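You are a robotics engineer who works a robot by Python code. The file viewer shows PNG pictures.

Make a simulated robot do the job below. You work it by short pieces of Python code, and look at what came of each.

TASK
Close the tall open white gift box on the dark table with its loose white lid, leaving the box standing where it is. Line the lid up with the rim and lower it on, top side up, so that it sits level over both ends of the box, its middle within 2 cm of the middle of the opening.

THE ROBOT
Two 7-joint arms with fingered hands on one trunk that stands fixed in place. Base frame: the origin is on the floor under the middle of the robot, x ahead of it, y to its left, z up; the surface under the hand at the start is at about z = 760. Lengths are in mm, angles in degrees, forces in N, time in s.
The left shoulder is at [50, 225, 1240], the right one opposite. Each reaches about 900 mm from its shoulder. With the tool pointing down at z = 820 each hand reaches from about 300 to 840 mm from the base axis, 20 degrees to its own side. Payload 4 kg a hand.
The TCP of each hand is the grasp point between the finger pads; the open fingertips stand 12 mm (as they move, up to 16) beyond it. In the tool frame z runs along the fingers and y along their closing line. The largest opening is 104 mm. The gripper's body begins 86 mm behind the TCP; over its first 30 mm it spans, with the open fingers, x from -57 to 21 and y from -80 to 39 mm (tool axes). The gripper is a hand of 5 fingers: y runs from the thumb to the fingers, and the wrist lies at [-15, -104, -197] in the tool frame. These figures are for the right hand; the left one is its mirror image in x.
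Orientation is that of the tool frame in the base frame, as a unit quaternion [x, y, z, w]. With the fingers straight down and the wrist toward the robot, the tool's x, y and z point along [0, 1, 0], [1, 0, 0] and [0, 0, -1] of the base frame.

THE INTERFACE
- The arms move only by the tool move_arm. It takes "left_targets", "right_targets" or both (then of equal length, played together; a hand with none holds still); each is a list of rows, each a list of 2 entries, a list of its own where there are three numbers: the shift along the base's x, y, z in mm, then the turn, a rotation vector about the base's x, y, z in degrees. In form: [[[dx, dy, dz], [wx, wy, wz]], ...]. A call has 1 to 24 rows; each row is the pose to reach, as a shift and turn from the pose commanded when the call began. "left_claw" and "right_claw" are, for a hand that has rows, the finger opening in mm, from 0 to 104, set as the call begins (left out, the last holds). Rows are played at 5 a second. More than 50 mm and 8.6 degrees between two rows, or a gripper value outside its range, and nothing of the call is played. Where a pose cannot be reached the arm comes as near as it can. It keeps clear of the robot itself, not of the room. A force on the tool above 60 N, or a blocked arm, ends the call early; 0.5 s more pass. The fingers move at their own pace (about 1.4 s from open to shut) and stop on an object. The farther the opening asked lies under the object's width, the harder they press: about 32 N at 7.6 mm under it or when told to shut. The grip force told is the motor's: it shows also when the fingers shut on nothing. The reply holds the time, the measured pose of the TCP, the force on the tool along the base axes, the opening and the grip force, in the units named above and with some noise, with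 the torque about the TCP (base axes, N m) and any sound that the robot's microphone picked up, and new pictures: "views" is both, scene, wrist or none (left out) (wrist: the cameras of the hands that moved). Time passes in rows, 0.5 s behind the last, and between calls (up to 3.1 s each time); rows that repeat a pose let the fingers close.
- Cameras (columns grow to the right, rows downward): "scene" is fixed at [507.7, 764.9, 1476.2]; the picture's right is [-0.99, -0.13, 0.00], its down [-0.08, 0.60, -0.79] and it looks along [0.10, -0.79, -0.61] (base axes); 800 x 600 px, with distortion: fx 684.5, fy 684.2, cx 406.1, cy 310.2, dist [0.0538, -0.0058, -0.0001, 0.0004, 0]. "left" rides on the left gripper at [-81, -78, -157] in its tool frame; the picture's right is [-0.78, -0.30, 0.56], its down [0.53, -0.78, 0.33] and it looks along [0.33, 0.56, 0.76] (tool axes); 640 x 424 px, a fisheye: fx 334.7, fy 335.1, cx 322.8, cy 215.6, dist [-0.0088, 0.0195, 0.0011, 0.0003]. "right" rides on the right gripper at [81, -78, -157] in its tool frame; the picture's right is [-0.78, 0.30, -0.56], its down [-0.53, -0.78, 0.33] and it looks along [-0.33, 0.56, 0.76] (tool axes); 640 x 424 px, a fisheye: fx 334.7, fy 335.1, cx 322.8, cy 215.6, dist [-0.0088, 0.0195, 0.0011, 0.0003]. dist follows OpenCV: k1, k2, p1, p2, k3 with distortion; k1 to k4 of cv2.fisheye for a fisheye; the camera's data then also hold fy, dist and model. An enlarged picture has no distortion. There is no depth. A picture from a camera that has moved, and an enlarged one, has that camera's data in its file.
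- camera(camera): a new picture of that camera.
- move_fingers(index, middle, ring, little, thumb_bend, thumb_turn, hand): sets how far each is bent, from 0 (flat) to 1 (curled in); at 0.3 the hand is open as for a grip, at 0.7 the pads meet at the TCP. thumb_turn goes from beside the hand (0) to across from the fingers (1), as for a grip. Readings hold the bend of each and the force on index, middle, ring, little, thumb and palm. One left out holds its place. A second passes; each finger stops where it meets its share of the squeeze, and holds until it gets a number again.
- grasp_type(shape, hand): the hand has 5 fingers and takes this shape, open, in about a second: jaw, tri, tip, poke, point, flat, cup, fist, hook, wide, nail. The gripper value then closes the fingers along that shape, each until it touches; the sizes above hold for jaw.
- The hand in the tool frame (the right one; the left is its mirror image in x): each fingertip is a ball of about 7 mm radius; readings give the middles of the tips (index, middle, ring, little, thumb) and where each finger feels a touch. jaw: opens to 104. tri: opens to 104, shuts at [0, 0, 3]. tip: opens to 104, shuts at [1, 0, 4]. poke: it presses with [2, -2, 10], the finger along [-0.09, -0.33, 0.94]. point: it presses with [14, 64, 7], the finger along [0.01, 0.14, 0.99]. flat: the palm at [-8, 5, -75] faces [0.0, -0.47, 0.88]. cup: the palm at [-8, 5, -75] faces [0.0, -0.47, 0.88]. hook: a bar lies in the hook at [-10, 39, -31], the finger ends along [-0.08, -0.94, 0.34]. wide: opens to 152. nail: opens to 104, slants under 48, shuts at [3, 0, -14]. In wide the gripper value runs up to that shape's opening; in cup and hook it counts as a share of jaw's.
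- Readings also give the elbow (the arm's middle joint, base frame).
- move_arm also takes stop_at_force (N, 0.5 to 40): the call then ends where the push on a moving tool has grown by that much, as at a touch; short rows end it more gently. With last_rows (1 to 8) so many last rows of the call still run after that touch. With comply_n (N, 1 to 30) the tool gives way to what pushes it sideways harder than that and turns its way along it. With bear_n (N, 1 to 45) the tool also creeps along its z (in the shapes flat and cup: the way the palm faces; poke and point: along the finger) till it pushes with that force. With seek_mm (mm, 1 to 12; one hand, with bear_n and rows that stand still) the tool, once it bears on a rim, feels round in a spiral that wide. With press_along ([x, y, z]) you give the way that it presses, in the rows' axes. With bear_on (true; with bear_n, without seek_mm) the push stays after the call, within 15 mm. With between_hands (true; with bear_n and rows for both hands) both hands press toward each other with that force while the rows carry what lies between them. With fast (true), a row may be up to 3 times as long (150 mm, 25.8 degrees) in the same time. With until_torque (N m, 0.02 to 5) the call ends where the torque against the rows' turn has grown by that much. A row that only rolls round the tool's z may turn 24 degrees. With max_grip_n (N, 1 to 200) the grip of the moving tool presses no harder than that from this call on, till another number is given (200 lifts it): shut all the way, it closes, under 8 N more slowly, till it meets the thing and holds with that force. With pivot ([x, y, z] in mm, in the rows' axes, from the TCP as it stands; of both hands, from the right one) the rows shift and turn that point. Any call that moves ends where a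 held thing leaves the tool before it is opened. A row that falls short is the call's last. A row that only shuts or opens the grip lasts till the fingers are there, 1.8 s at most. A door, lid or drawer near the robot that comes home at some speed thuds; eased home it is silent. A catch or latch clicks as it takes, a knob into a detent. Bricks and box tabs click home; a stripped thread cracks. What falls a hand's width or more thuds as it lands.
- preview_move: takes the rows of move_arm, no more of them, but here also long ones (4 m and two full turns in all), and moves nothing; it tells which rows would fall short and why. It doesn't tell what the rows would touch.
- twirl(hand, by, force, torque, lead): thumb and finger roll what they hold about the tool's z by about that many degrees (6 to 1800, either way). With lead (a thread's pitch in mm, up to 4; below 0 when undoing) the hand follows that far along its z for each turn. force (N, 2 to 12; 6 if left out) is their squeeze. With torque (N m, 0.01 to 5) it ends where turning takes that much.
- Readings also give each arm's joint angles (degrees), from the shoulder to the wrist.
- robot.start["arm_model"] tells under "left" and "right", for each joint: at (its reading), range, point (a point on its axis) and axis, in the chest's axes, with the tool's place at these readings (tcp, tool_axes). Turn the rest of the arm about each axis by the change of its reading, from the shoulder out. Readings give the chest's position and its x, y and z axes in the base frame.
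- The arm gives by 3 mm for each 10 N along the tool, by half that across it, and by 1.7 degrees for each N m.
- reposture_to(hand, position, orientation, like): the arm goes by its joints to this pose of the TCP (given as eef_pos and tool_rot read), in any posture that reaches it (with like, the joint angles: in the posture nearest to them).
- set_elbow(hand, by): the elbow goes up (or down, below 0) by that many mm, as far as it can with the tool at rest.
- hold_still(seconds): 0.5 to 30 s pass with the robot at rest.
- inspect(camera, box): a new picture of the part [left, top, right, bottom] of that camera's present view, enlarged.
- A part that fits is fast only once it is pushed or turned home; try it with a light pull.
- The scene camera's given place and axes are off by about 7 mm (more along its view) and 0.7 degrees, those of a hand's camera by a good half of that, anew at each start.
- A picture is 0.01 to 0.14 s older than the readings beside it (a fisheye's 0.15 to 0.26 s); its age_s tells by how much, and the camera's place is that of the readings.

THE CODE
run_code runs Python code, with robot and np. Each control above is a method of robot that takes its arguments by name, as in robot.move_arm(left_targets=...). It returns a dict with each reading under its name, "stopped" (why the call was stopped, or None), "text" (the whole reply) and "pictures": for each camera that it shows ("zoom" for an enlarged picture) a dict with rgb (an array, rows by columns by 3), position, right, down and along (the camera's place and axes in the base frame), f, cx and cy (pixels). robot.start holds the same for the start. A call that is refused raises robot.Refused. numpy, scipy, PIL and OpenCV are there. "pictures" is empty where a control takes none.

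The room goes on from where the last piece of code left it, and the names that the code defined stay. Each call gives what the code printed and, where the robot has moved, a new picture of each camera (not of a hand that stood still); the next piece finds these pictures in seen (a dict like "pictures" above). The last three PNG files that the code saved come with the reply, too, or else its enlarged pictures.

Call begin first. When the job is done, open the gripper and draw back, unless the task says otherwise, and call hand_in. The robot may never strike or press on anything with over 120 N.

Request:
begin()

```text
The code runs in /workdir/runs/start0.
time: 0.0
left_eef_pos: [440.8, 369.7, 1117.2]
left_tool_rot: [0.631, 0.776, 0.0, 0.0]
left_ft_force: [-0.4, 0.9, 0.6]
left_ft_torque: [-0.01, 0.03, 0.0]
left_finger_gap: 103.5
left_gripper_force: 0.0
left_shape: jaw
left_bend: [0.3, 0.3, 0.3, 0.3, 0.3, 0.97]
left_finger forces: [0.0, 0.1, 0.1, 0.0, 0.0, 0.0]
left_fingertips: [[-6.5, 58.1, 2.7], [11.0, 59.3, 4.2], [28.2, 59.7, 0.0], [42.2, 57.0, -18.5], [0.4, -59.4, 2.0]]
left_joint angles: [33.9, 78.6, -13.8, 129.7, 65.5, -89.7, 51.4]
left_elbow: [108.0, 567.4, 1188.3]
right_eef_pos: [610.2, -174.9, 1144.0]
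right_tool_rot: [0.631, 0.776, 0.001, 0.0]
right_ft_force: [-0.1, 0.5, -0.3]
right_ft_torque: [-0.02, 0.04, 0.0]
right_finger_gap: 103.6
right_gripper_force: 0.0
right_shape: jaw
right_bend: [0.3, 0.3, 0.3, 0.3, 0.3, 0.97]
right_finger forces: [0.0, 0.0, 0.0, 0.0, 0.1, 0.0]
right_fingertips: [[6.4, 57.7, 2.6], [-10.8, 58.4, 3.9], [-28.0, 59.1, 0.0], [-43.1, 56.7, -19.6], [0.1, -59.4, 1.2]]
right_joint angles: [72.7, 37.4, -48.0, 99.2, 55.9, -92.9, 34.3]
right_elbow: [329.6, -426.4, 1167.7]
chest position: [0.4, 0.5, 1239.9]
chest axes: [[1.0, 0.0, 0.0], [0.0, 1.0, 0.0], [0.0, 0.0, 1.0]]
at 0 s; pictures: scene, right, left
```

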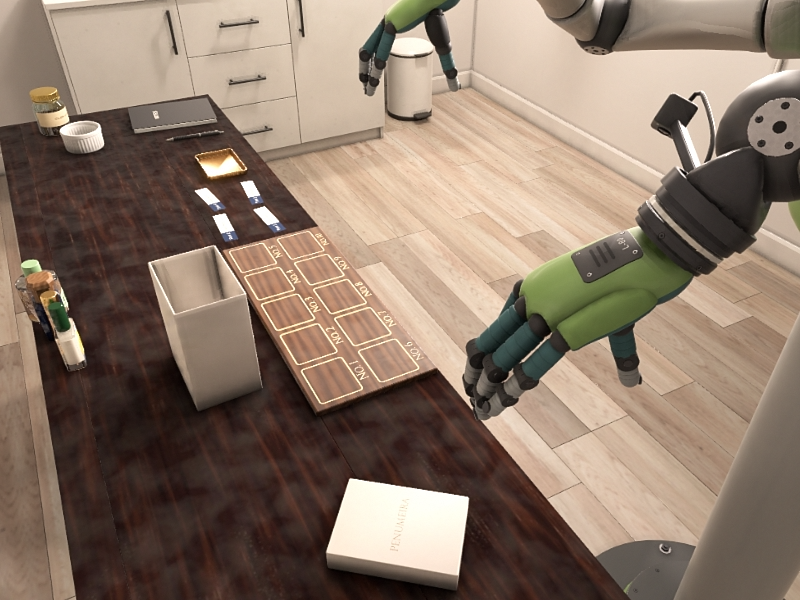

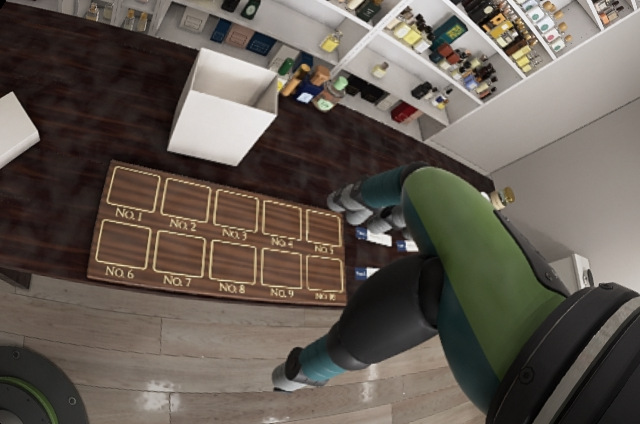

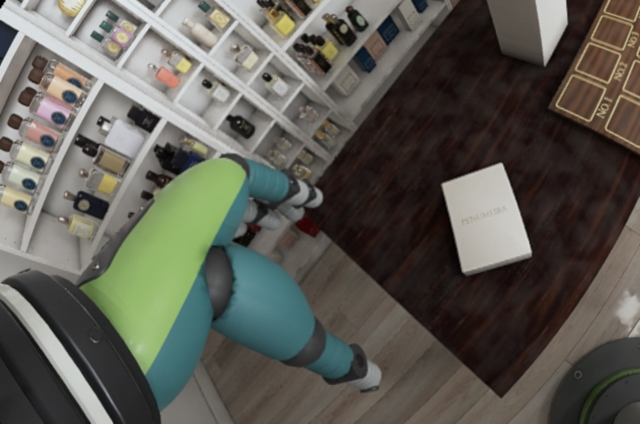

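```python
import json
st=robot.start
print(st.keys())
for k,v in st['pictures'].items():
    print(k,{a:(b if a!='rgb' else b.shape) for a,b in v.items()})
print(st['arm_model'])
z1=robot.inspect(camera='scene',box=[120,220,320,420])
z2=robot.inspect(camera='scene',box=[300,440,500,600])
print(z1['text'])
for z in (z1,z2):
    print({a:(b if a!='rgb' else b.shape) for a,b in z['pictures']['zoom'].items()})
```

```text
dict_keys(['stopped', 'text', 'time', 'left_eef_pos', 'left_tool_rot', 'left_ft_force', 'left_ft_torque', 'left_finger_gap', 'left_gripper_force', 'left_shape', 'left_bend', 'left_finger forces', 'left_fingertips', 'left_joint angles', 'left_elbow', 'right_eef_pos', 'right_tool_rot', 'right_ft_force', 'right_ft_torque', 'right_finger_gap', 'right_gripper_force', 'right_shape', 'right_bend', 'right_finger forces', 'right_fingertips', 'right_joint angles', 'right_elbow', 'chest position', 'chest axes', 'pictures', 'arm_model'])
scene {'position': array([ 507.7,  764.9, 1476.2]), 'right': array([-0.9921, -0.1257,  0.    ]), 'down': array([-0.0765,  0.6041, -0.7932]), 'along': array([ 0.0997, -0.7869, -0.609 ]), 'f': 684.5, 'cx': 406.1, 'cy': 310.2, 'fy': 684.2, 'dist': array([ 0.0538, -0.0058, -0.0001,  0.0004,  0.    ]), 'model': 'radial', 'age_s': 0.105, 'rgb': (600, 800, 3)}
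right {'position': array([ 515.5, -113. , 1301.8]), 'right': array([ 0.4478, -0.6997,  0.5566]), 'down': array([-0.6512, -0.6819, -0.3332]), 'along': array([ 0.6128, -0.2132, -0.761 ]), 'f': 334.7, 'cx': 322.8, 'cy': 215.6, 'fy': 335.1, 'dist': array([-0.0088,  0.0195,  0.0011,  0.0003]), 'model': 'fisheye', 'age_s': 0.198, 'rgb': (424, 640, 3)}
left {'position': array([ 381.6,  273.4, 1272.6]), 'right': array([-0.1308, -0.8202, -0.5571]), 'down': array([-0.8703,  0.364 , -0.3317]), 'along': array([ 0.4749,  0.4414, -0.7614]), 'f': 334.7, 'cx': 322.8, 'cy': 215.6, 'fy': 335.1, 'dist': array([-0.0088,  0.0195,  0.0011,  0.0003]), 'model': 'fisheye', 'age_s': 0.199, 'rgb': (424, 640, 3)}
{'left': {'at': [33.9, 78.62, -13.82, 129.66, 65.49, -89.72, 51.36], 'range': [[-66.0, 170.0], [-23.0, 147.0], [-147.0, 147.0], [2.0, 144.0], [-164.0, 164.0], [-115.0, 115.0], [-172.0, 172.0]], 'point': [[50.0, 155.0, 0.0], [50.0, 225.0, 0.0], [61.6, 327.9, -17.2], [107.2, 567.2, -50.4], [189.6, 511.8, -9.2], [335.7, 363.2, 74.2], [368.1, 370.0, 30.3]], 'axis': [[0.0, -1.0, 0.0], [0.8301, 0.0, 0.5577], [-0.11, -0.9803, 0.1638], [0.3326, -0.1916, -0.9234], [-0.6508, 0.662, -0.3718], [-0.483, -0.7388, -0.47], [-0.589, -0.1231, 0.7987]], 'slides': [False, False, False, False, False, False, False], 'tcp': [440.9, 369.9, -123.0], 'tool_axes': [[-0.2045, 0.9789, 0.0], [0.9789, 0.2045, -0.0001], [-0.0001, 0.0, -1.0]]}, 'right': {'at': [72.72, 37.41, -47.97, 99.18, 55.92, -92.88, 34.34], 'range': [[-66.0, 170.0], [-23.0, 147.0], [-147.0, 147.0], [2.0, 144.0], [-164.0, 164.0], [-115.0, 115.0], [-172.0, 172.0]], 'point': [[50.0, -155.0, 0.0], [50.0, -225.0, 0.0], [129.6, -288.8, -24.8], [328.1, -425.8, -72.5], [397.9, -364.2, -18.9], [510.3, -211.7, 101.5], [542.7, -205.0, 57.6]], 'axis': [[0.0, -1.0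, 0.0], [-0.297, 0.0, -0.9549], [0.7585, -0.6075, -0.2359], [-0.1677, -0.5318, 0.8301], [0.5007, 0.6794, 0.5364], [0.6094, -0.7167, 0.339], [0.5888, 0.1228, -0.7989]], 'slides': [False, False, False, False, False, False, False], 'tcp': [609.4, -175.7, -95.8], 'tool_axes': [[-0.2037, 0.979, 0.0004], [0.979, 0.2037, -0.0004], [-0.0004, 0.0004, -1.0]]}}
3.01 times; it has an f, cx and cy of its own
{'position': array([ 507.7,  764.9, 1476.2]), 'right': array([-0.9921, -0.1257,  0.    ]), 'down': array([-0.0765,  0.6041, -0.7932]), 'along': array([ 0.0997, -0.7869, -0.609 ]), 'f': 2062.3, 'cx': 956.7, 'cy': 271.3, 'age_s': 0.105, 'rgb': (602, 800, 3)}
{'position': array([ 507.7,  764.9, 1476.2]), 'right': array([-0.9921, -0.1257,  0.    ]), 'down': array([-0.0765,  0.6041, -0.7932]), 'along': array([ 0.0997, -0.7869, -0.609 ]), 'f': 2609.2, 'cx': 423.1, 'cy': -493.6, 'age_s': 0.105, 'rgb': (602, 800, 3)}
at 0 s; pictures: 002_zoom.png, 003_zoom.png
```

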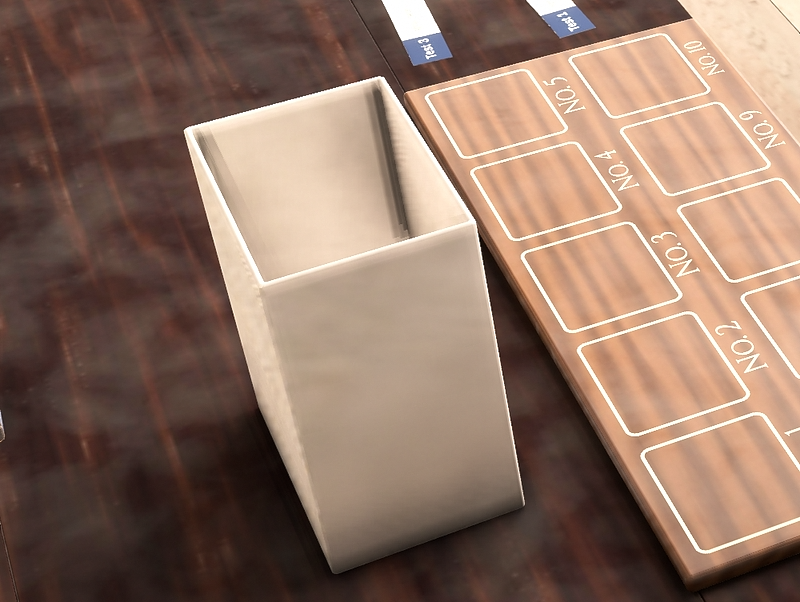

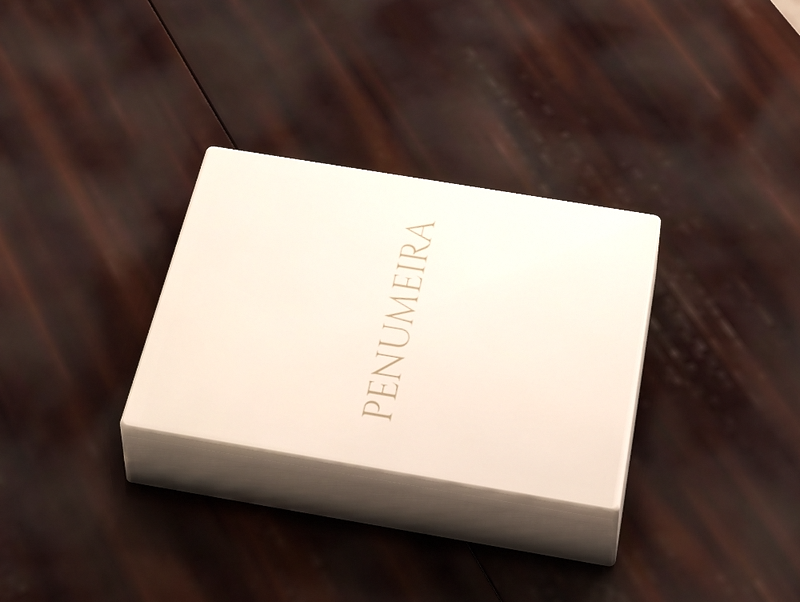

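```python
z3=robot.inspect(camera='right',box=[150,30,310,180])
z4=robot.inspect(camera='left',box=[410,145,570,290])
for z in (z3,z4):
    print({a:(b if a!='rgb' else b.shape) for a,b in z['pictures']['zoom'].items()})
import cv2
def ray(p,u,v):
    if 'model' in p and p.get('model')=='fisheye':
        K=np.array([[p['f'],0,p['cx']],[0,p['fy'],p['cy']],[0,0,1]])
        x,y=cv2.fisheye.undistortPoints(np.array([[[u,v]]],float),K,np.array(p['dist']).reshape(4,1))[0,0]
    elif p.get('model')=='radial':
        K=np.array([[p['f'],0,p['cx']],[0,p['fy'],p['cy']],[0,0,1]])
        x,y=cv2.undistortPoints(np.array([[[u,v]]],float),K,np.array(p['dist']))[0,0]
    else:
        x=(u-p['cx'])/p['f']; y=(v-p['cy'])/p['f']
    d=x*np.array(p['right'])+y*np.array(p['down'])+np.array(p['along'])
    return np.array(p['position'],float),d/np.linalg.norm(d)
def atz(p,u,v,z):
    o,d=ray(p,u,v); return o+d*(z-o[2])/d[2]
def tri(rs):
    A=np.zeros((3,3));b=np.zeros(3)
    for o,d in rs:
        M=np.eye(3)-np.outer(d,d);A+=M;b+=M@o
    X=np.linalg.solve(A,b)
    return X,[np.linalg.norm(np.cross(X-o,d)) for o,d in rs]
def proj(p,X):
    X=np.atleast_2d(np.array(X,float))-np.array(p['position'])
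    c=np.stack([X@np.array(p['right']),X@np.array(p['down']),X@np.array(p['along'])],1)
    if p.get('model')=='fisheye':
        r=np.hypot(c[:,0],c[:,1]);th=np.arctan2(r,c[:,2]);k=p['dist']
        td=th*(1+k[0]*th**2+k[1]*th**4+k[2]*th**6+k[3]*th**8)
        return np.stack([p['cx']+p['f']*td*c[:,0]/r,p['cy']+p['fy']*td*c[:,1]/r],1)
    elif p.get('model')=='radial':
        K=np.array([[p['f'],0,p['cx']],[0,p['fy'],p['cy']],[0,0,1]])
        return cv2.projectPoints(c,np.zeros(3),np.zeros(3),K,np.array(p['dist']))[0][:,0]
    return np.stack([p['cx']+p['f']*c[:,0]/c[:,2],p['cy']+p['f']*c[:,1]/c[:,2]],1)
Z1,Z2,Z3,Z4=[z['pictures']['zoom'] for z in (z1,z2,z3,z4)]
np.set_printoptions(precision=1,suppress=True)
print('box bottom',atz(Z1,335,573,760),atz(Z1,524,505,760))
print('lid bottom',atz(Z2,128,481,760),atz(Z2,615,566,760))
for h in (785,790):
    print(h,[atz(Z2,u,v,h) for u,v in [(208,146),(661,215),(620,509),(120,421)]])
for h in (930,945,960):
    print(h,[atz(Z1,u,v,h) for u,v in [(184,130),(383,76),(476,221),(263,288)]])
```

```text
{'position': array([ 515.5, -113. , 1301.8]), 'right': array([ 0.4478, -0.6997,  0.5566]), 'down': array([-0.6512, -0.6819, -0.3332]), 'along': array([ 0.6128, -0.2132, -0.761 ]), 'f': 1058.7, 'cx': 680.5, 'cy': 741.3, 'age_s': 0.198, 'rgb': (640, 640, 3)}
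{'position': array([ 381.6,  273.4, 1272.6]), 'right': array([-0.1308, -0.8202, -0.5571]), 'down': array([-0.8703,  0.364 , -0.3317]), 'along': array([ 0.4749,  0.4414, -0.7614]), 'f': 967.9, 'cx': -258.3, 'cy': 312.7, 'age_s': 0.199, 'rgb': (640, 640, 3)}
box bottom [890.6 112.3 760. ] [814.3  55.7 760. ]
lid bottom [652.7 332.1 760. ] [504.4 341.2 760. ]
785 [array([647.7, 224.2, 785. ]), array([498. , 233.1, 785. ]), array([504.2, 338.1, 785. ]), array([654.3, 328.1, 785. ])]
790 [array([646.7, 228.2, 790. ]), array([498.1, 236.9, 790. ]), array([504.3, 341.2, 790. ]), array([653.2, 331.3, 790. ])]
930 [array([977.1,  -4.4, 930. ]), array([899.5, -62.9, 930. ]), array([816. ,  49.5, 930. ]), array([891.8, 108.4, 930. ])]
945 [array([964.2,  16.7, 945. ]), array([888.7, -40.2, 945. ]), array([807.5,  69.1, 945. ]), array([881.3, 126.4, 945. ])]
960 [array([951.3,  37.9, 960. ]), array([877.9, -17.4, 960. ]), array([799.1,  88.8, 960. ]), array([870.7, 144.4, 960. ])]
at 0 s; pictures: 004_zoom.png, 005_zoom.png
```

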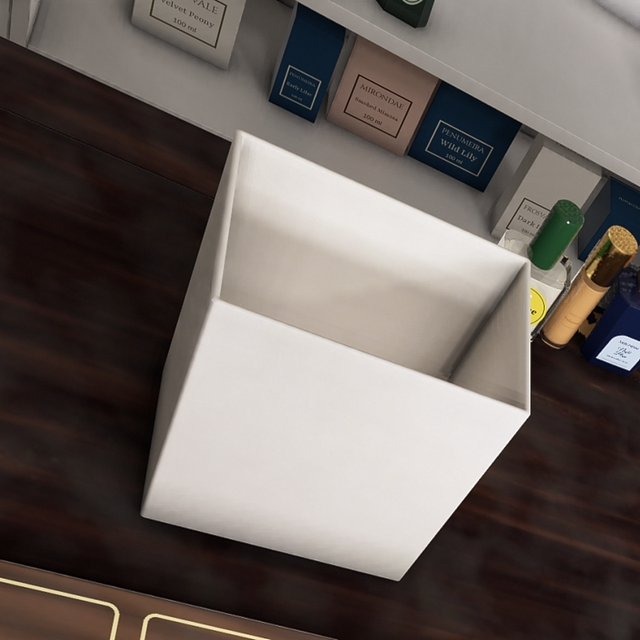

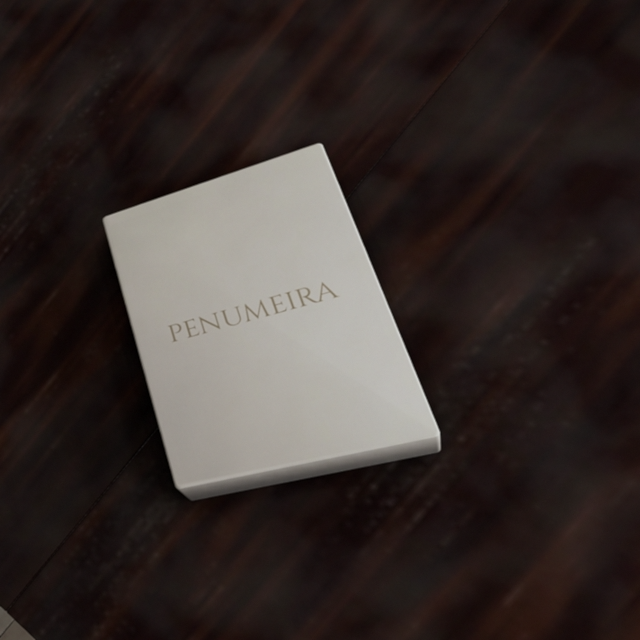

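```python
# box corners: A (far-left, +x,+y), B(near-left), C(near-right), D(far-right)
sb={'A':(263,288),'B':(476,221),'C':(383,76),'D':(184,130)}
rb={'A':(238,130),'B':(215,299),'C':(530,413),'D':(530,261)}
BX={}
for k in sb:
    X,e=tri([ray(Z1,*sb[k]),ray(Z3,*rb[k])]);BX[k]=X;print(k,X,np.round(e,1))
print(tri([ray(Z1,524,505),ray(Z3,141,516)]))
for a,b in ['AB','BC','CD','DA']: print(a,b,np.linalg.norm(BX[a]-BX[b]),np.degrees(np.arctan2(*(BX[b]-BX[a])[1::-1])))
sl={'a':(208,146),'b':(661,215),'c':(620,509),'d':(120,421)}
ll={'a':(322,143),'b':(440,434),'c':(176,489),'d':(103,218)}
LX={}
for k in sl:
    X,e=tri([ray(Z2,*sl[k]),ray(Z4,*ll[k])]);LX[k]=X;print(k,X,np.round(e,1))
for a,b in ['ab','bc','cd','da']: print(a,b,np.linalg.norm(LX[a]-LX[b]),np.degrees(np.arctan2(*(LX[b]-LX[a])[1::-1])))
for h in (760,): print(atz(Z4,440,451,h),atz(Z4,191,501,h))
for h in (785,790):print([atz(Z4,*ll[k],h) for k in ll])
for h in (930,935):print([atz(Z3,*rb[k],h) for k in rb])
print(atz(Z3,141,516,760),atz(Z3,398,581,760))
```

```text
A [891.2 107.8 928.4] [1.5 1.5]
B [814.   50.4 929.3] [2.1 2.1]
C [898.7 -63.5 928.3] [1.7 1.7]
D [977.4  -6.5 927.1] [1.7 1.7]
(array([814.1,  49.9, 752.5]), [np.float64(3.1042339244833577), np.float64(3.1042339244835455)])
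A B 96.19986151237562 -143.35490624834586
B C 141.96151552504 -53.37193564028411
C D 97.26165432545567 35.90587587047149
D A 143.22217402790665 127.04852056976364
a [647.8 217.5 774.2] [2.3 2.3]
b [495.5 229.6 778.6] [2.7 2.7]
c [502.  336.8 781.3] [2.4 2.4]
d [653.7 325.2 778.2] [2.2 2.2]
a b 152.87813181177216 175.48873298840996
b c 107.44769339156181 86.50738583146574
c d 152.13665037138364 -4.34862934245935
d a 107.93698267208153 -93.12064453236975
[490.1 231.8 760. ] [497.3 335.5 760. ]
[array([639.7, 219.7, 785. ]), array([491.5, 231. , 785. ]), array([498.8, 336.9, 785. ]), array([647.7, 325.2, 785. ])]
[array([637.1, 220.3, 790. ]), array([490.3, 231.5, 790. ]), array([497.6, 336.3, 790. ]), array([644.9, 324.7, 790. ])]
[array([887.5, 106.5, 930. ]), array([810.7,  49.8, 930. ]), array([894.5, -63.7, 930. ]), array([971.3,  -7.4, 930. ])]
[array([882.5, 103.5, 935. ]), array([806.7,  47.6, 935. ]), array([889.4, -64.4, 935. ]), array([965.1,  -8.9, 935. ])]
[806.6  47.5 760. ] [888.8 -64.6 760. ]
at 0 s; pictures: none, as the robot has not moved
```

```python
r=robot.grasp_type(shape='wide',hand='left');print(r['text'])
for g in (152,135,120,105,95):
    r=robot.move_arm(left_targets=[[[0,0,0],[0,0,0]]]*3,left_claw=g)
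    print(g,r['left_finger_gap'],r['left_bend'],r['left_fingertips'])
r=robot.move_arm(left_targets=[[[0,0,0],[0,0,0]]]*3,left_claw=135)
```

```text
time: 0.9
left_eef_pos: [440.8, 369.7, 1117.2]
left_tool_rot: [0.631, 0.776, 0.0, 0.0]
left_ft_force: [-0.8, 0.2, 0.6]
left_ft_torque: [0.01, 0.03, 0.02]
left_finger_gap: 149.8
left_gripper_force: 0.0
left_shape: wide
left_bend: [0.15, 0.17, 0.16, 0.03, 0.0, 1.0]
left_finger forces: [0.0, 0.0, 0.0, 0.0, 0.0, 0.0]
left_fingertips: [[-6.2, 81.6, -13.0], [11.2, 81.8, -12.5], [28.4, 79.6, -12.4], [45.5, 75.3, -34.7], [-0.2, -83.1, -13.6]]
left_joint angles: [33.9, 78.6, -13.8, 129.7, 65.5, -89.7, 51.4]
left_elbow: [108.0, 567.4, 1188.3]
right_eef_pos: [610.2, -174.9, 1144.0]
right_tool_rot: [0.631, 0.775, 0.001, -0.001]
right_ft_force: [0.4, -1.0, 0.3]
right_ft_torque: [-0.02, -0.02, -0.02]
right_finger_gap: 103.6
right_gripper_force: 0.1
right_shape: jaw
right_bend: [0.3, 0.3, 0.3, 0.3, 0.3, 0.97]
right_finger forces: [0.1, 0.0, 0.0, 0.0, 0.0, 0.1]
right_fingertips: [[6.4, 57.7, 2.6], [-10.8, 58.4, 3.9], [-28.0, 59.1, 0.0], [-43.1, 56.7, -19.6], [0.1, -59.4, 1.2]]
right_joint angles: [72.7, 37.4, -48.0, 99.2, 55.9, -92.9, 34.3]
right_elbow: [329.6, -426.4, 1167.7]
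chest position: [0.4, 0.5, 1239.9]
chest axes: [[1.0, 0.0, 0.0], [0.0, 1.0, 0.0], [0.0, 0.0, 1.0]]
152 151.8 [0.14, 0.16, 0.13, 0.0, 0.0, 1.0] [[-5.9, 81.9, -15.6], [10.8, 83.0, -13.1], [28.1, 82.8, -16.7], [46.2, 76.9, -38.0], [0.2, -84.4, -14.7]]
135 134.7 [0.21, 0.21, 0.19, 0.11, 0.0, 1.0] [[-6.0, 73.7, -7.2], [11.2, 74.0, -5.4], [27.6, 75.1, -10.1], [44.0, 70.6, -31.0], [0.3, -74.3, -7.0]]
120 120.0 [0.26, 0.26, 0.25, 0.21, 0.04, 0.98] [[-6.4, 67.0, -2.3], [10.9, 67.5, -1.3], [26.3, 68.3, -3.8], [43.5, 64.7, -25.9], [-0.3, -67.6, -2.9]]
105 100.6 [0.32, 0.3, 0.29, 0.31, 0.19, 0.97] [[-5.9, 55.1, 3.6], [11.4, 59.2, 3.7], [27.4, 59.8, 0.4], [44.7, 57.2, -19.7], [0.0, -59.3, 1.1]]
95 96.4 [0.34, 0.33, 0.33, 0.34, 0.14, 0.98] [[-6.9, 51.9, 4.8], [11.0, 55.2, 4.0], [28.2, 54.6, -0.1], [43.1, 53.6, -16.6], [0.0, -54.2, 2.3]]
at 8 s; pictures: scene, left
```

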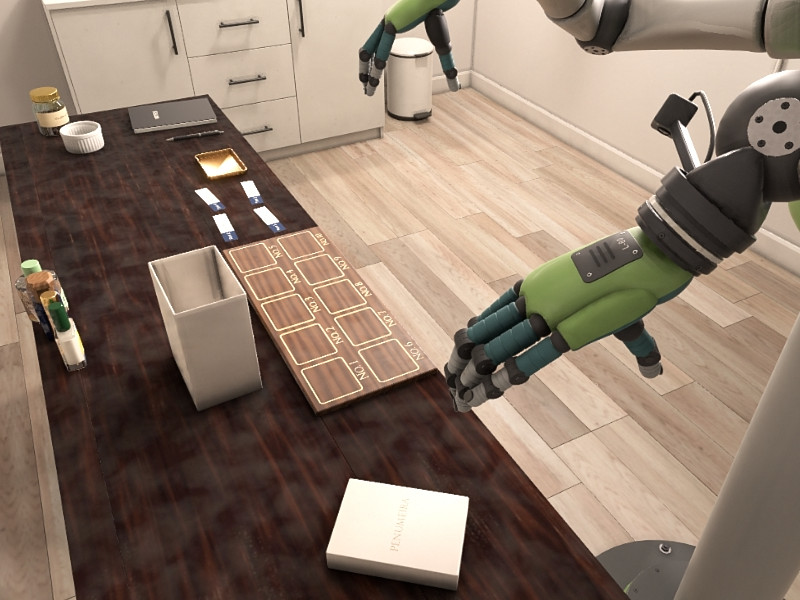

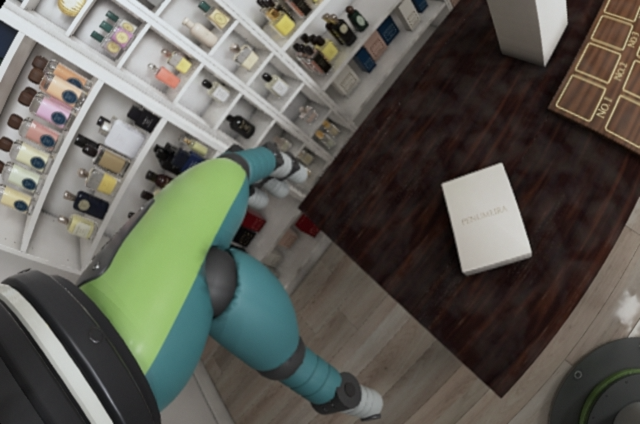

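```python
from scipy.spatial.transform import Rotation as Rot
from scipy.optimize import least_squares
AM=st['arm_model']
def fk(q,h='left',pts=False):
    m=AM[h];T=np.eye(4);P=[]
    for i in range(7):
        a=np.array(m['axis'][i]);a=a/np.linalg.norm(a);p=np.array(m['point'][i])
        P.append((T@np.r_[p,1])[:3]+[0,0,1240])
        R=Rot.from_rotvec(a*np.radians(q[i]-m['at'][i])).as_matrix()
        Ti=np.eye(4);Ti[:3,:3]=R;Ti[:3,3]=p-R@p;T=T@Ti
    pos=(T@np.r_[m['tcp'],1])[:3]+[0,0,1240]
    R=T[:3,:3]@np.array(m['tool_axes']).T
    return (pos,R,np.array(P)) if pts else (pos,R)
def ik(pos,R,h='left',q0=None):
    m=AM[h];rg=np.array(m['range']);q0=np.array(m['at'] if q0 is None else q0,float)
    def f(q):
        p,Rq=fk(q,h);return np.r_[p-pos,np.degrees(Rot.from_matrix(Rq@R.T).as_rotvec())*3,(q-q0)*0.002]
    s=least_squares(f,np.clip(q0,rg[:,0]+.1,rg[:,1]-.1),bounds=(rg[:,0],rg[:,1]))
    return s.x,np.linalg.norm(s.fun[:3]),np.linalg.norm(s.fun[3:6])/3
def handR(az,t,phi=0,psi=0):
    # az: azimuth of lid long axis u (away from the hand); t tilt about w; phi: fingers side up; psi yaw
    u=np.array([np.cos(np.radians(az)),np.sin(np.radians(az)),0]);w=np.cross([0,0,1],u)
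    z=np.sin(np.radians(t))*u-np.cos(np.radians(t))*np.array([0,0,1]);y=w;x=np.cross(y,z)
    R=np.stack([x,y,z],1)
    return Rot.from_rotvec([0,0,np.radians(psi)]).as_matrix()@Rot.from_rotvec(u*np.radians(phi)).as_matrix()@R
S=np.array([50,225,1240]);WR=np.array([15,-104,-197])
p,R,P=fk(AM['left']['at'],pts=True);print(R.T@(P[5]-p),np.linalg.norm(P[3]-P[1]),np.linalg.norm(P[5]-P[3]))
print('max',max(np.linalg.norm(fk([0,0,0,e,0,0,0],pts=True)[2][5]-S) for e in (2,5,10,15,20)),[round(np.linalg.norm(fk([0,0,0,e,0,0,0],pts=True)[2][5]-S),1) for e in (2,5,10,15,20,30)])
C=np.array([895,22,919.]);az=-53.2;u=np.array([np.cos(np.radians(az)),np.sin(np.radians(az)),0])
for s in (35,45,55):
  for phi,psi in ((0,0),(6,0),(0,8),(6,8)):
    print(s,phi,psi,[round(np.linalg.norm(C-s*u+handR(az,t,phi,psi)@WR-S)) for t in (20,30,40,45,50,55,60,70,80)])
```

```text
[  15.  -104.4 -197.2] 350.58927536363694 330.6862712602385
max 681.1996855778702 [np.float64(680.7), np.float64(681.2), np.float64(681.0), np.float64(679.5), np.float64(676.7), np.float64(667.3)]
35 0 0 [727, 708, 694, 689, 685, 683, 683, 687, 697]
35 6 0 [718, 700, 688, 684, 681, 681, 682, 688, 701]
35 0 8 [732, 710, 694, 687, 683, 680, 679, 681, 691]
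35 6 8 [726, 705, 690, 684, 681, 679, 678, 683, 695]
45 0 0 [719, 701, 687, 682, 678, 677, 676, 680, 690]
45 6 0 [710, 693, 681, 677, 675, 674, 675, 682, 694]
45 0 8 [725, 703, 686, 680, 676, 673, 672, 675, 684]
45 6 8 [718, 697, 682, 677, 673, 672, 671, 676, 688]
55 0 0 [712, 693, 680, 675, 672, 670, 670, 674, 684]
55 6 0 [703, 685, 674, 670, 668, 667, 668, 675, 688]
55 0 8 [717, 695, 679, 673, 669, 666, 665, 668, 678]
55 6 8 [710, 690, 675, 670, 666, 665, 665, 670, 682]
at 8 s; pictures: none, as the robot has not moved
```

```python
last={'r':r}
def pose(h='left',r=None):
    r=r or last['r'];return np.array(r[h+'_eef_pos'],float),Rot.from_quat(r[h+'_tool_rot']).as_matrix()
def rows_to(p0,R0,p1,R1,step=35,astep=6,nmin=1):
    rv=Rot.from_matrix(R1@R0.T).as_rotvec(degrees=True);d=np.array(p1,float)-p0
    n=int(max(nmin,np.ceil(np.linalg.norm(d)/step),np.ceil(np.linalg.norm(rv)/astep)))
    return [[(d*(i+1)/n).tolist(),(rv*(i+1)/n).tolist()] for i in range(n)]
def prev(h,p1,R1):
    p0,R0=pose(h);rv=Rot.from_matrix(R1@R0.T).as_rotvec(degrees=True)
    return robot.preview_move(**{h+'_targets':[[(np.array(p1)-p0).tolist(),rv.tolist()]]})['text']
for s,t,phi in ((45,50,2),(50,50,2),(55,50,2),(58,50,2),(55,45,2),(55,40,2),(55,55,2)):
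    R1=handR(az,t,phi);p1=C-s*u
    print(s,t,round(np.linalg.norm(p1+R1@WR-S)),ik(p1,R1),prev('left',p1,R1))
Rp=handR(-4,50,2);pp=np.array([519,283,780.])
print(ik(pp,Rp),prev('left',pp,Rp))
```

```text
45 50 677 (array([ 63.6,  -3.3, -34.3,  20.2,  13.1, -21.4,  80. ]), np.float64(0.0008852869774777626), np.float64(6.529128090326303e-05)) every row is in reach
left fingertips at the last pose, as now bent (base frame): [[926.0, 104.0, 930.0], [921.0, 113.0, 917.0], [914.0, 123.0, 907.0], [895.0, 142.0, 907.0], [806.0, 19.0, 921.0]]
50 50 674 (array([ 61.6,  -2.1, -32.9,  24.4,  11.9, -23.4,  79.8]), np.float64(0.0006651035269263712), np.float64(6.990837712839258e-05)) every row is in reach
left fingertips at the last pose, as now bent (base frame): [[923.0, 108.0, 930.0], [918.0, 117.0, 917.0], [911.0, 127.0, 907.0], [892.0, 146.0, 907.0], [803.0, 23.0, 921.0]]
55 50 670 (array([ 60.1,  -1.1, -31.9,  27.8,  11.2, -25. ,  79.5]), np.float64(0.0005495014739499817), np.float64(7.190226213179093e-05)) every row is in reach
left fingertips at the last pose, as now bent (base frame): [[920.0, 112.0, 930.0], [915.0, 121.0, 917.0], [908.0, 131.0, 907.0], [889.0, 150.0, 907.0], [800.0, 27.0, 921.0]]
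58 50 668 (array([ 59.2,  -0.6, -31.5,  29.6,  11. , -25.8,  79.3]), np.float64(0.0005016374297985702), np.float64(7.238203673599628e-05)) every row is in reach
left fingertips at the last pose, as now bent (base frame): [[918.0, 114.0, 930.0], [914.0, 123.0, 917.0], [906.0, 134.0, 907.0], [887.0, 152.0, 907.0], [799.0, 29.0, 921.0]]
55 45 673 (array([ 63.2,  -1.5, -37.8,  25. ,  13.1, -28.6,  80.8]), np.float64(0.000649553557381309), np.float64(6.04668790023731e-05)) every row is in reach
left fingertips at the last pose, as now bent (base frame): [[921.0, 111.0, 931.0], [915.0, 121.0, 918.0], [907.0, 132.0, 909.0], [888.0, 151.0, 911.0], [801.0, 26.0, 921.0]]
55 40 677 (array([ 67.1,  -3.3, -43. ,  19.5,  16.3, -31. ,  80. ]), np.float64(0.0009581174873613381), np.float64(0.00010939883563850212)) every row is in reach
left fingertips at the last pose, as now bent (base frame): [[921.0, 110.0, 931.0], [915.0, 121.0, 919.0], [906.0, 133.0, 912.0], [887.0, 151.0, 916.0], [801.0, 26.0, 922.0]]
55 55 669 (array([ 57.4,  -1.7, -24.8,  29. ,  11.1, -20.6,  75.3]), np.float64(0.000503041745536487), np.float64(9.521208514556221e-05)) every row is in reach
left fingertips at the last pose, as now bent (base frame): [[920.0, 112.0, 930.0], [916.0, 120.0, 916.0], [909.0, 130.0, 905.0], [890.0, 149.0, 902.0], [800.0, 27.0, 920.0]]
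(array([  6.8,  31.6, -42.2, 101.4, -33. , -81.5, 152.7]), np.float64(0.00011800187899974468), np.float64(0.00011374680804089611)) every row is in reach
left fingertips at the last pose, as now bent (base frame): [[523.0, 357.0, 791.0], [513.0, 359.0, 778.0], [499.0, 360.0, 768.0], [473.0, 358.0, 768.0], [509.0, 211.0, 782.0]]
at 8 s; pictures: scene
```

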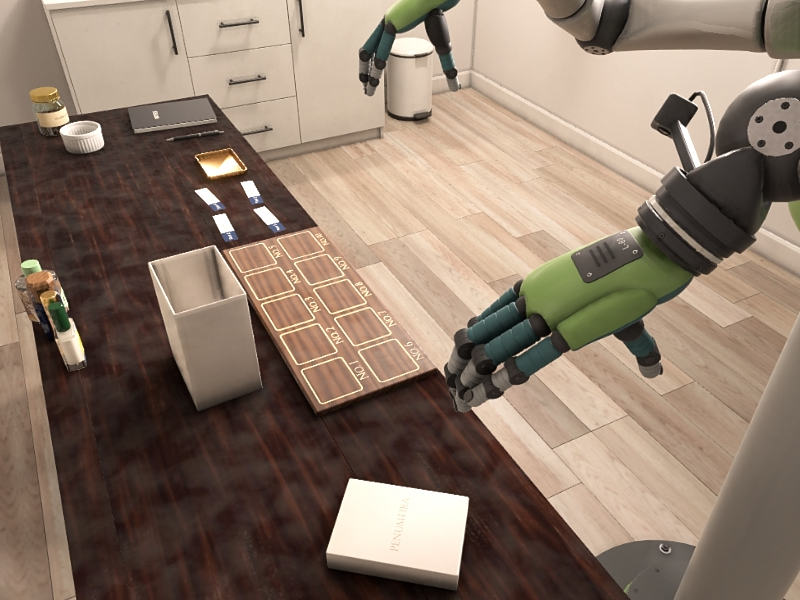

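```python
from PIL import Image
def go(h,p1,R1,step=35,astep=6,nmin=1,hold=1,**kw):
    p0,R0=pose(h);rows=rows_to(p0,R0,p1,R1,step,astep,nmin)
    assert len(rows)+hold<=24,len(rows)
    rows+= [rows[-1]]*hold
    r=robot.move_arm(**{h+'_targets':rows},**kw);last['r']=r
    p,R=pose(h)
    print(h,'at',p,'err',p-np.array(p1),'rot err',Rot.from_matrix(R@R1.T).as_rotvec(degrees=True),'F',r[h+'_ft_force'],'stop',r['stopped'])
    return r
def cuboid(c,az,L,W,z0,z1):
    u=np.array([np.cos(np.radians(az)),np.sin(np.radians(az)),0]);w=np.cross([0,0,1],u)
    return np.array([np.r_[c[0],c[1],z]+a*L/2*u+b*W/2*w for z in (z1,z0) for a,b in ((-1,1),(-1,-1),(1,-1),(1,1))])
BOX=cuboid((895,22),-53.2,142,96,758,929);LID=cuboid((572,278),-4,150,105,758,787)
VIEWS=[]
def zoom_on(cam,pic,pts,m=12):
    q=proj(pic,pts);H,W=pic['rgb'].shape[:2]
    b=[max(0,q[:,0].min()-m),max(0,q[:,1].min()-m),min(W,q[:,0].max()+m),min(H,q[:,1].max()+m)]
    if b[2]-b[0]<30 or b[3]-b[1]<30: return None
    return robot.inspect(camera=cam,box=[int(x) for x in b])['pictures']['zoom']
def shoot(cam,objs=('box','lid')):
    rr=robot.hold_still(seconds=0.5);last['r']=rr
    pic=robot.camera(camera=cam)['pictures'][cam]
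    v={'cam':cam,'pic':pic,'r':rr}
    for n in objs:
        v[n]=zoom_on(cam,pic,{'box':BOX,'lid':LID}[n])
    VIEWS.append(v)
    if cam!='scene':
        p,R=pose(cam,rr);print(len(VIEWS)-1,'cam in tool',R.T@(pic['position']-p),np.round(R.T@pic['along'],3).tolist())
    return v
def mont(ims,name,h=424):
    ims=[cv2.resize(i,(int(i.shape[1]*h/i.shape[0]),h),interpolation=cv2.INTER_AREA) for i in ims if i is not None]
    Image.fromarray(np.hstack(ims)).save(name)
shoot('left');shoot('right',('box',));shoot('scene')
go('left',(520,340,980),handR(-78,0));shoot('left')
go('left',(700,220,1080),handR(-70,15));shoot('left')
go('left',(800,150,1030),handR(-53,50,2));shoot('left',('box',))
mont([v['pic']['rgb'] for v in VIEWS[3:]],'m.png')
mont([v['box']['rgb'] for v in VIEWS[3:] if v['box']],'m2.png')
```

```text
0 cam in tool [ -82.2  -77.6 -155.4] [0.335, 0.555, 0.761]
1 cam in tool [  80.3  -80.1 -157.6] [-0.335, 0.557, 0.76]
left at [521.  342.5 980.6] err [1.  2.5 0.6] rot err [-0.   0.2 -0.2] F [0.1, 0.4, -0.4] stop None
3 cam in tool [ -82.6  -77.7 -155.5] [0.334, 0.557, 0.761]
left at [ 700.7  216.8 1077.2] err [ 0.7 -3.2 -2.8] rot err [0.3 0.3 0.3] F [-0.7, 0.7, 0.2] stop None
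4 cam in tool [ -82.4  -78.1 -155.9] [0.335, 0.557, 0.76]
left at [ 797.8  150.9 1031. ] err [-2.2  0.9  1. ] rot err [-0.1 -0.2  0. ] F [-0.3, -0.2, 0.2] stop None
5 cam in tool [ -81.   -77.5 -157.7] [0.336, 0.554, 0.762]
at 17 s; pictures: scene, left, m.png, m2.png
```

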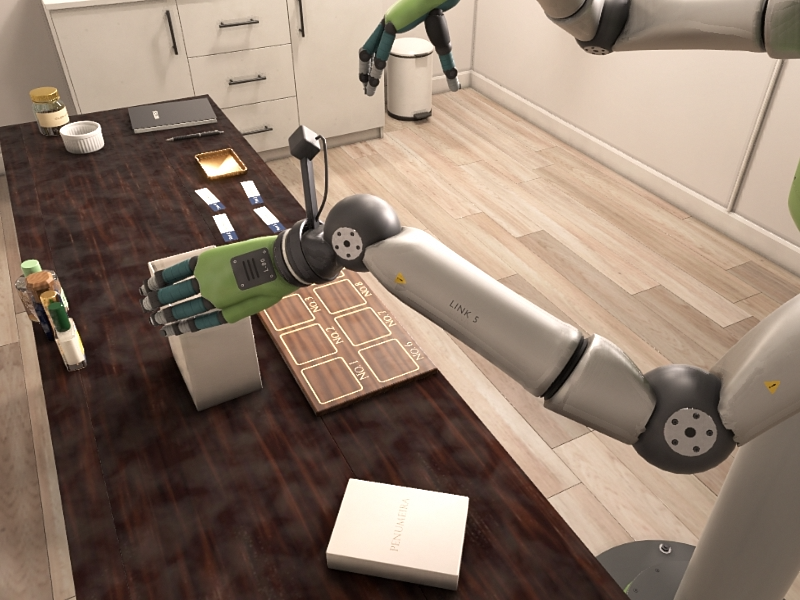

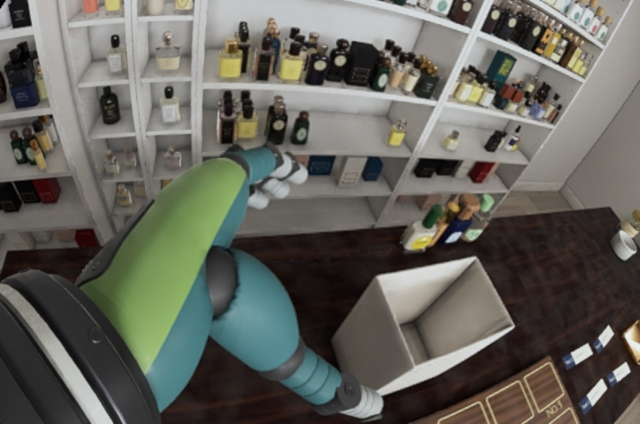

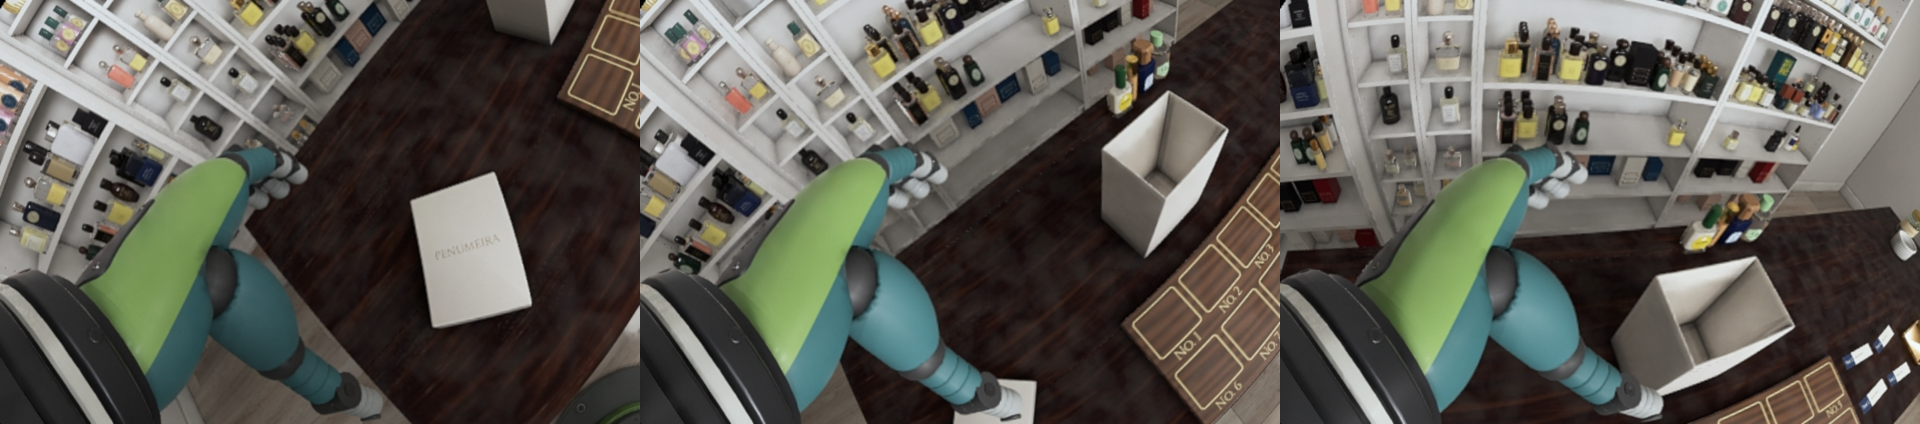

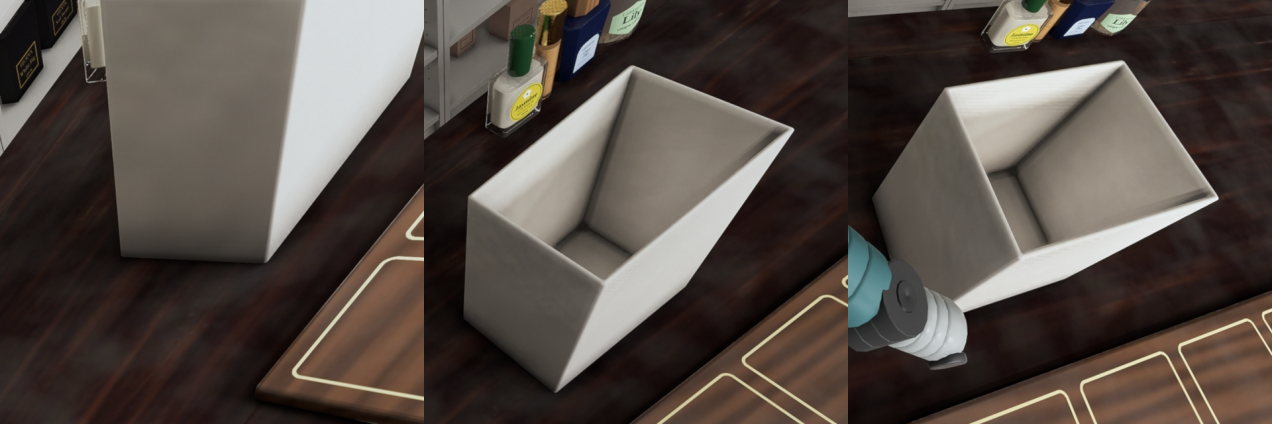

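```python
go('left',(760,130,1110),handR(-25,25));shoot('left',('box',))
go('left',(640,230,1020),handR(-30,30));shoot('left')
go('left',(480,330,950),handR(-40,15));shoot('left')
go('left',(470,330,900),handR(-4,45,2));shoot('left')
mont([v['pic']['rgb'] for v in VIEWS[6:8]],'m.png')
mont([v['pic']['rgb'] for v in VIEWS[8:10]],'m1.png')
mont([v['lid']['rgb'] for v in VIEWS[6:] if v.get('lid')],'m2.png')
```

```text
left at [ 759.2  128.9 1111.3] err [-0.8 -1.1  1.3] rot err [-0.1  0.3  0.2] F [0.3, 0.4, -0.3] stop None
6 cam in tool [ -80.9  -76.1 -157. ] [0.334, 0.556, 0.761]
left at [ 641.6  231.6 1020.7] err [1.6 1.6 0.7] rot err [0.3 0.  0.1] F [-0.9, -0.3, 0.3] stop None
7 cam in tool [ -81.4  -80.3 -157.2] [0.334, 0.556, 0.761]
left at [479.8 330.8 948.1] err [-0.2  0.8 -1.9] rot err [-0.5 -0.2 -0. ] F [-0.1, 0.0, -0.5] stop None
8 cam in tool [ -81.8  -78.6 -155. ] [0.335, 0.554, 0.762]
left at [469.3 328.7 900.5] err [-0.7 -1.3  0.5] rot err [-0.   0.4  0.1] F [-0.9, -0.3, 0.3] stop None
9 cam in tool [ -81.3  -77.9 -156.5] [0.335, 0.555, 0.761]
at 26 s; pictures: scene, left, m.png, m1.png, m2.png
```

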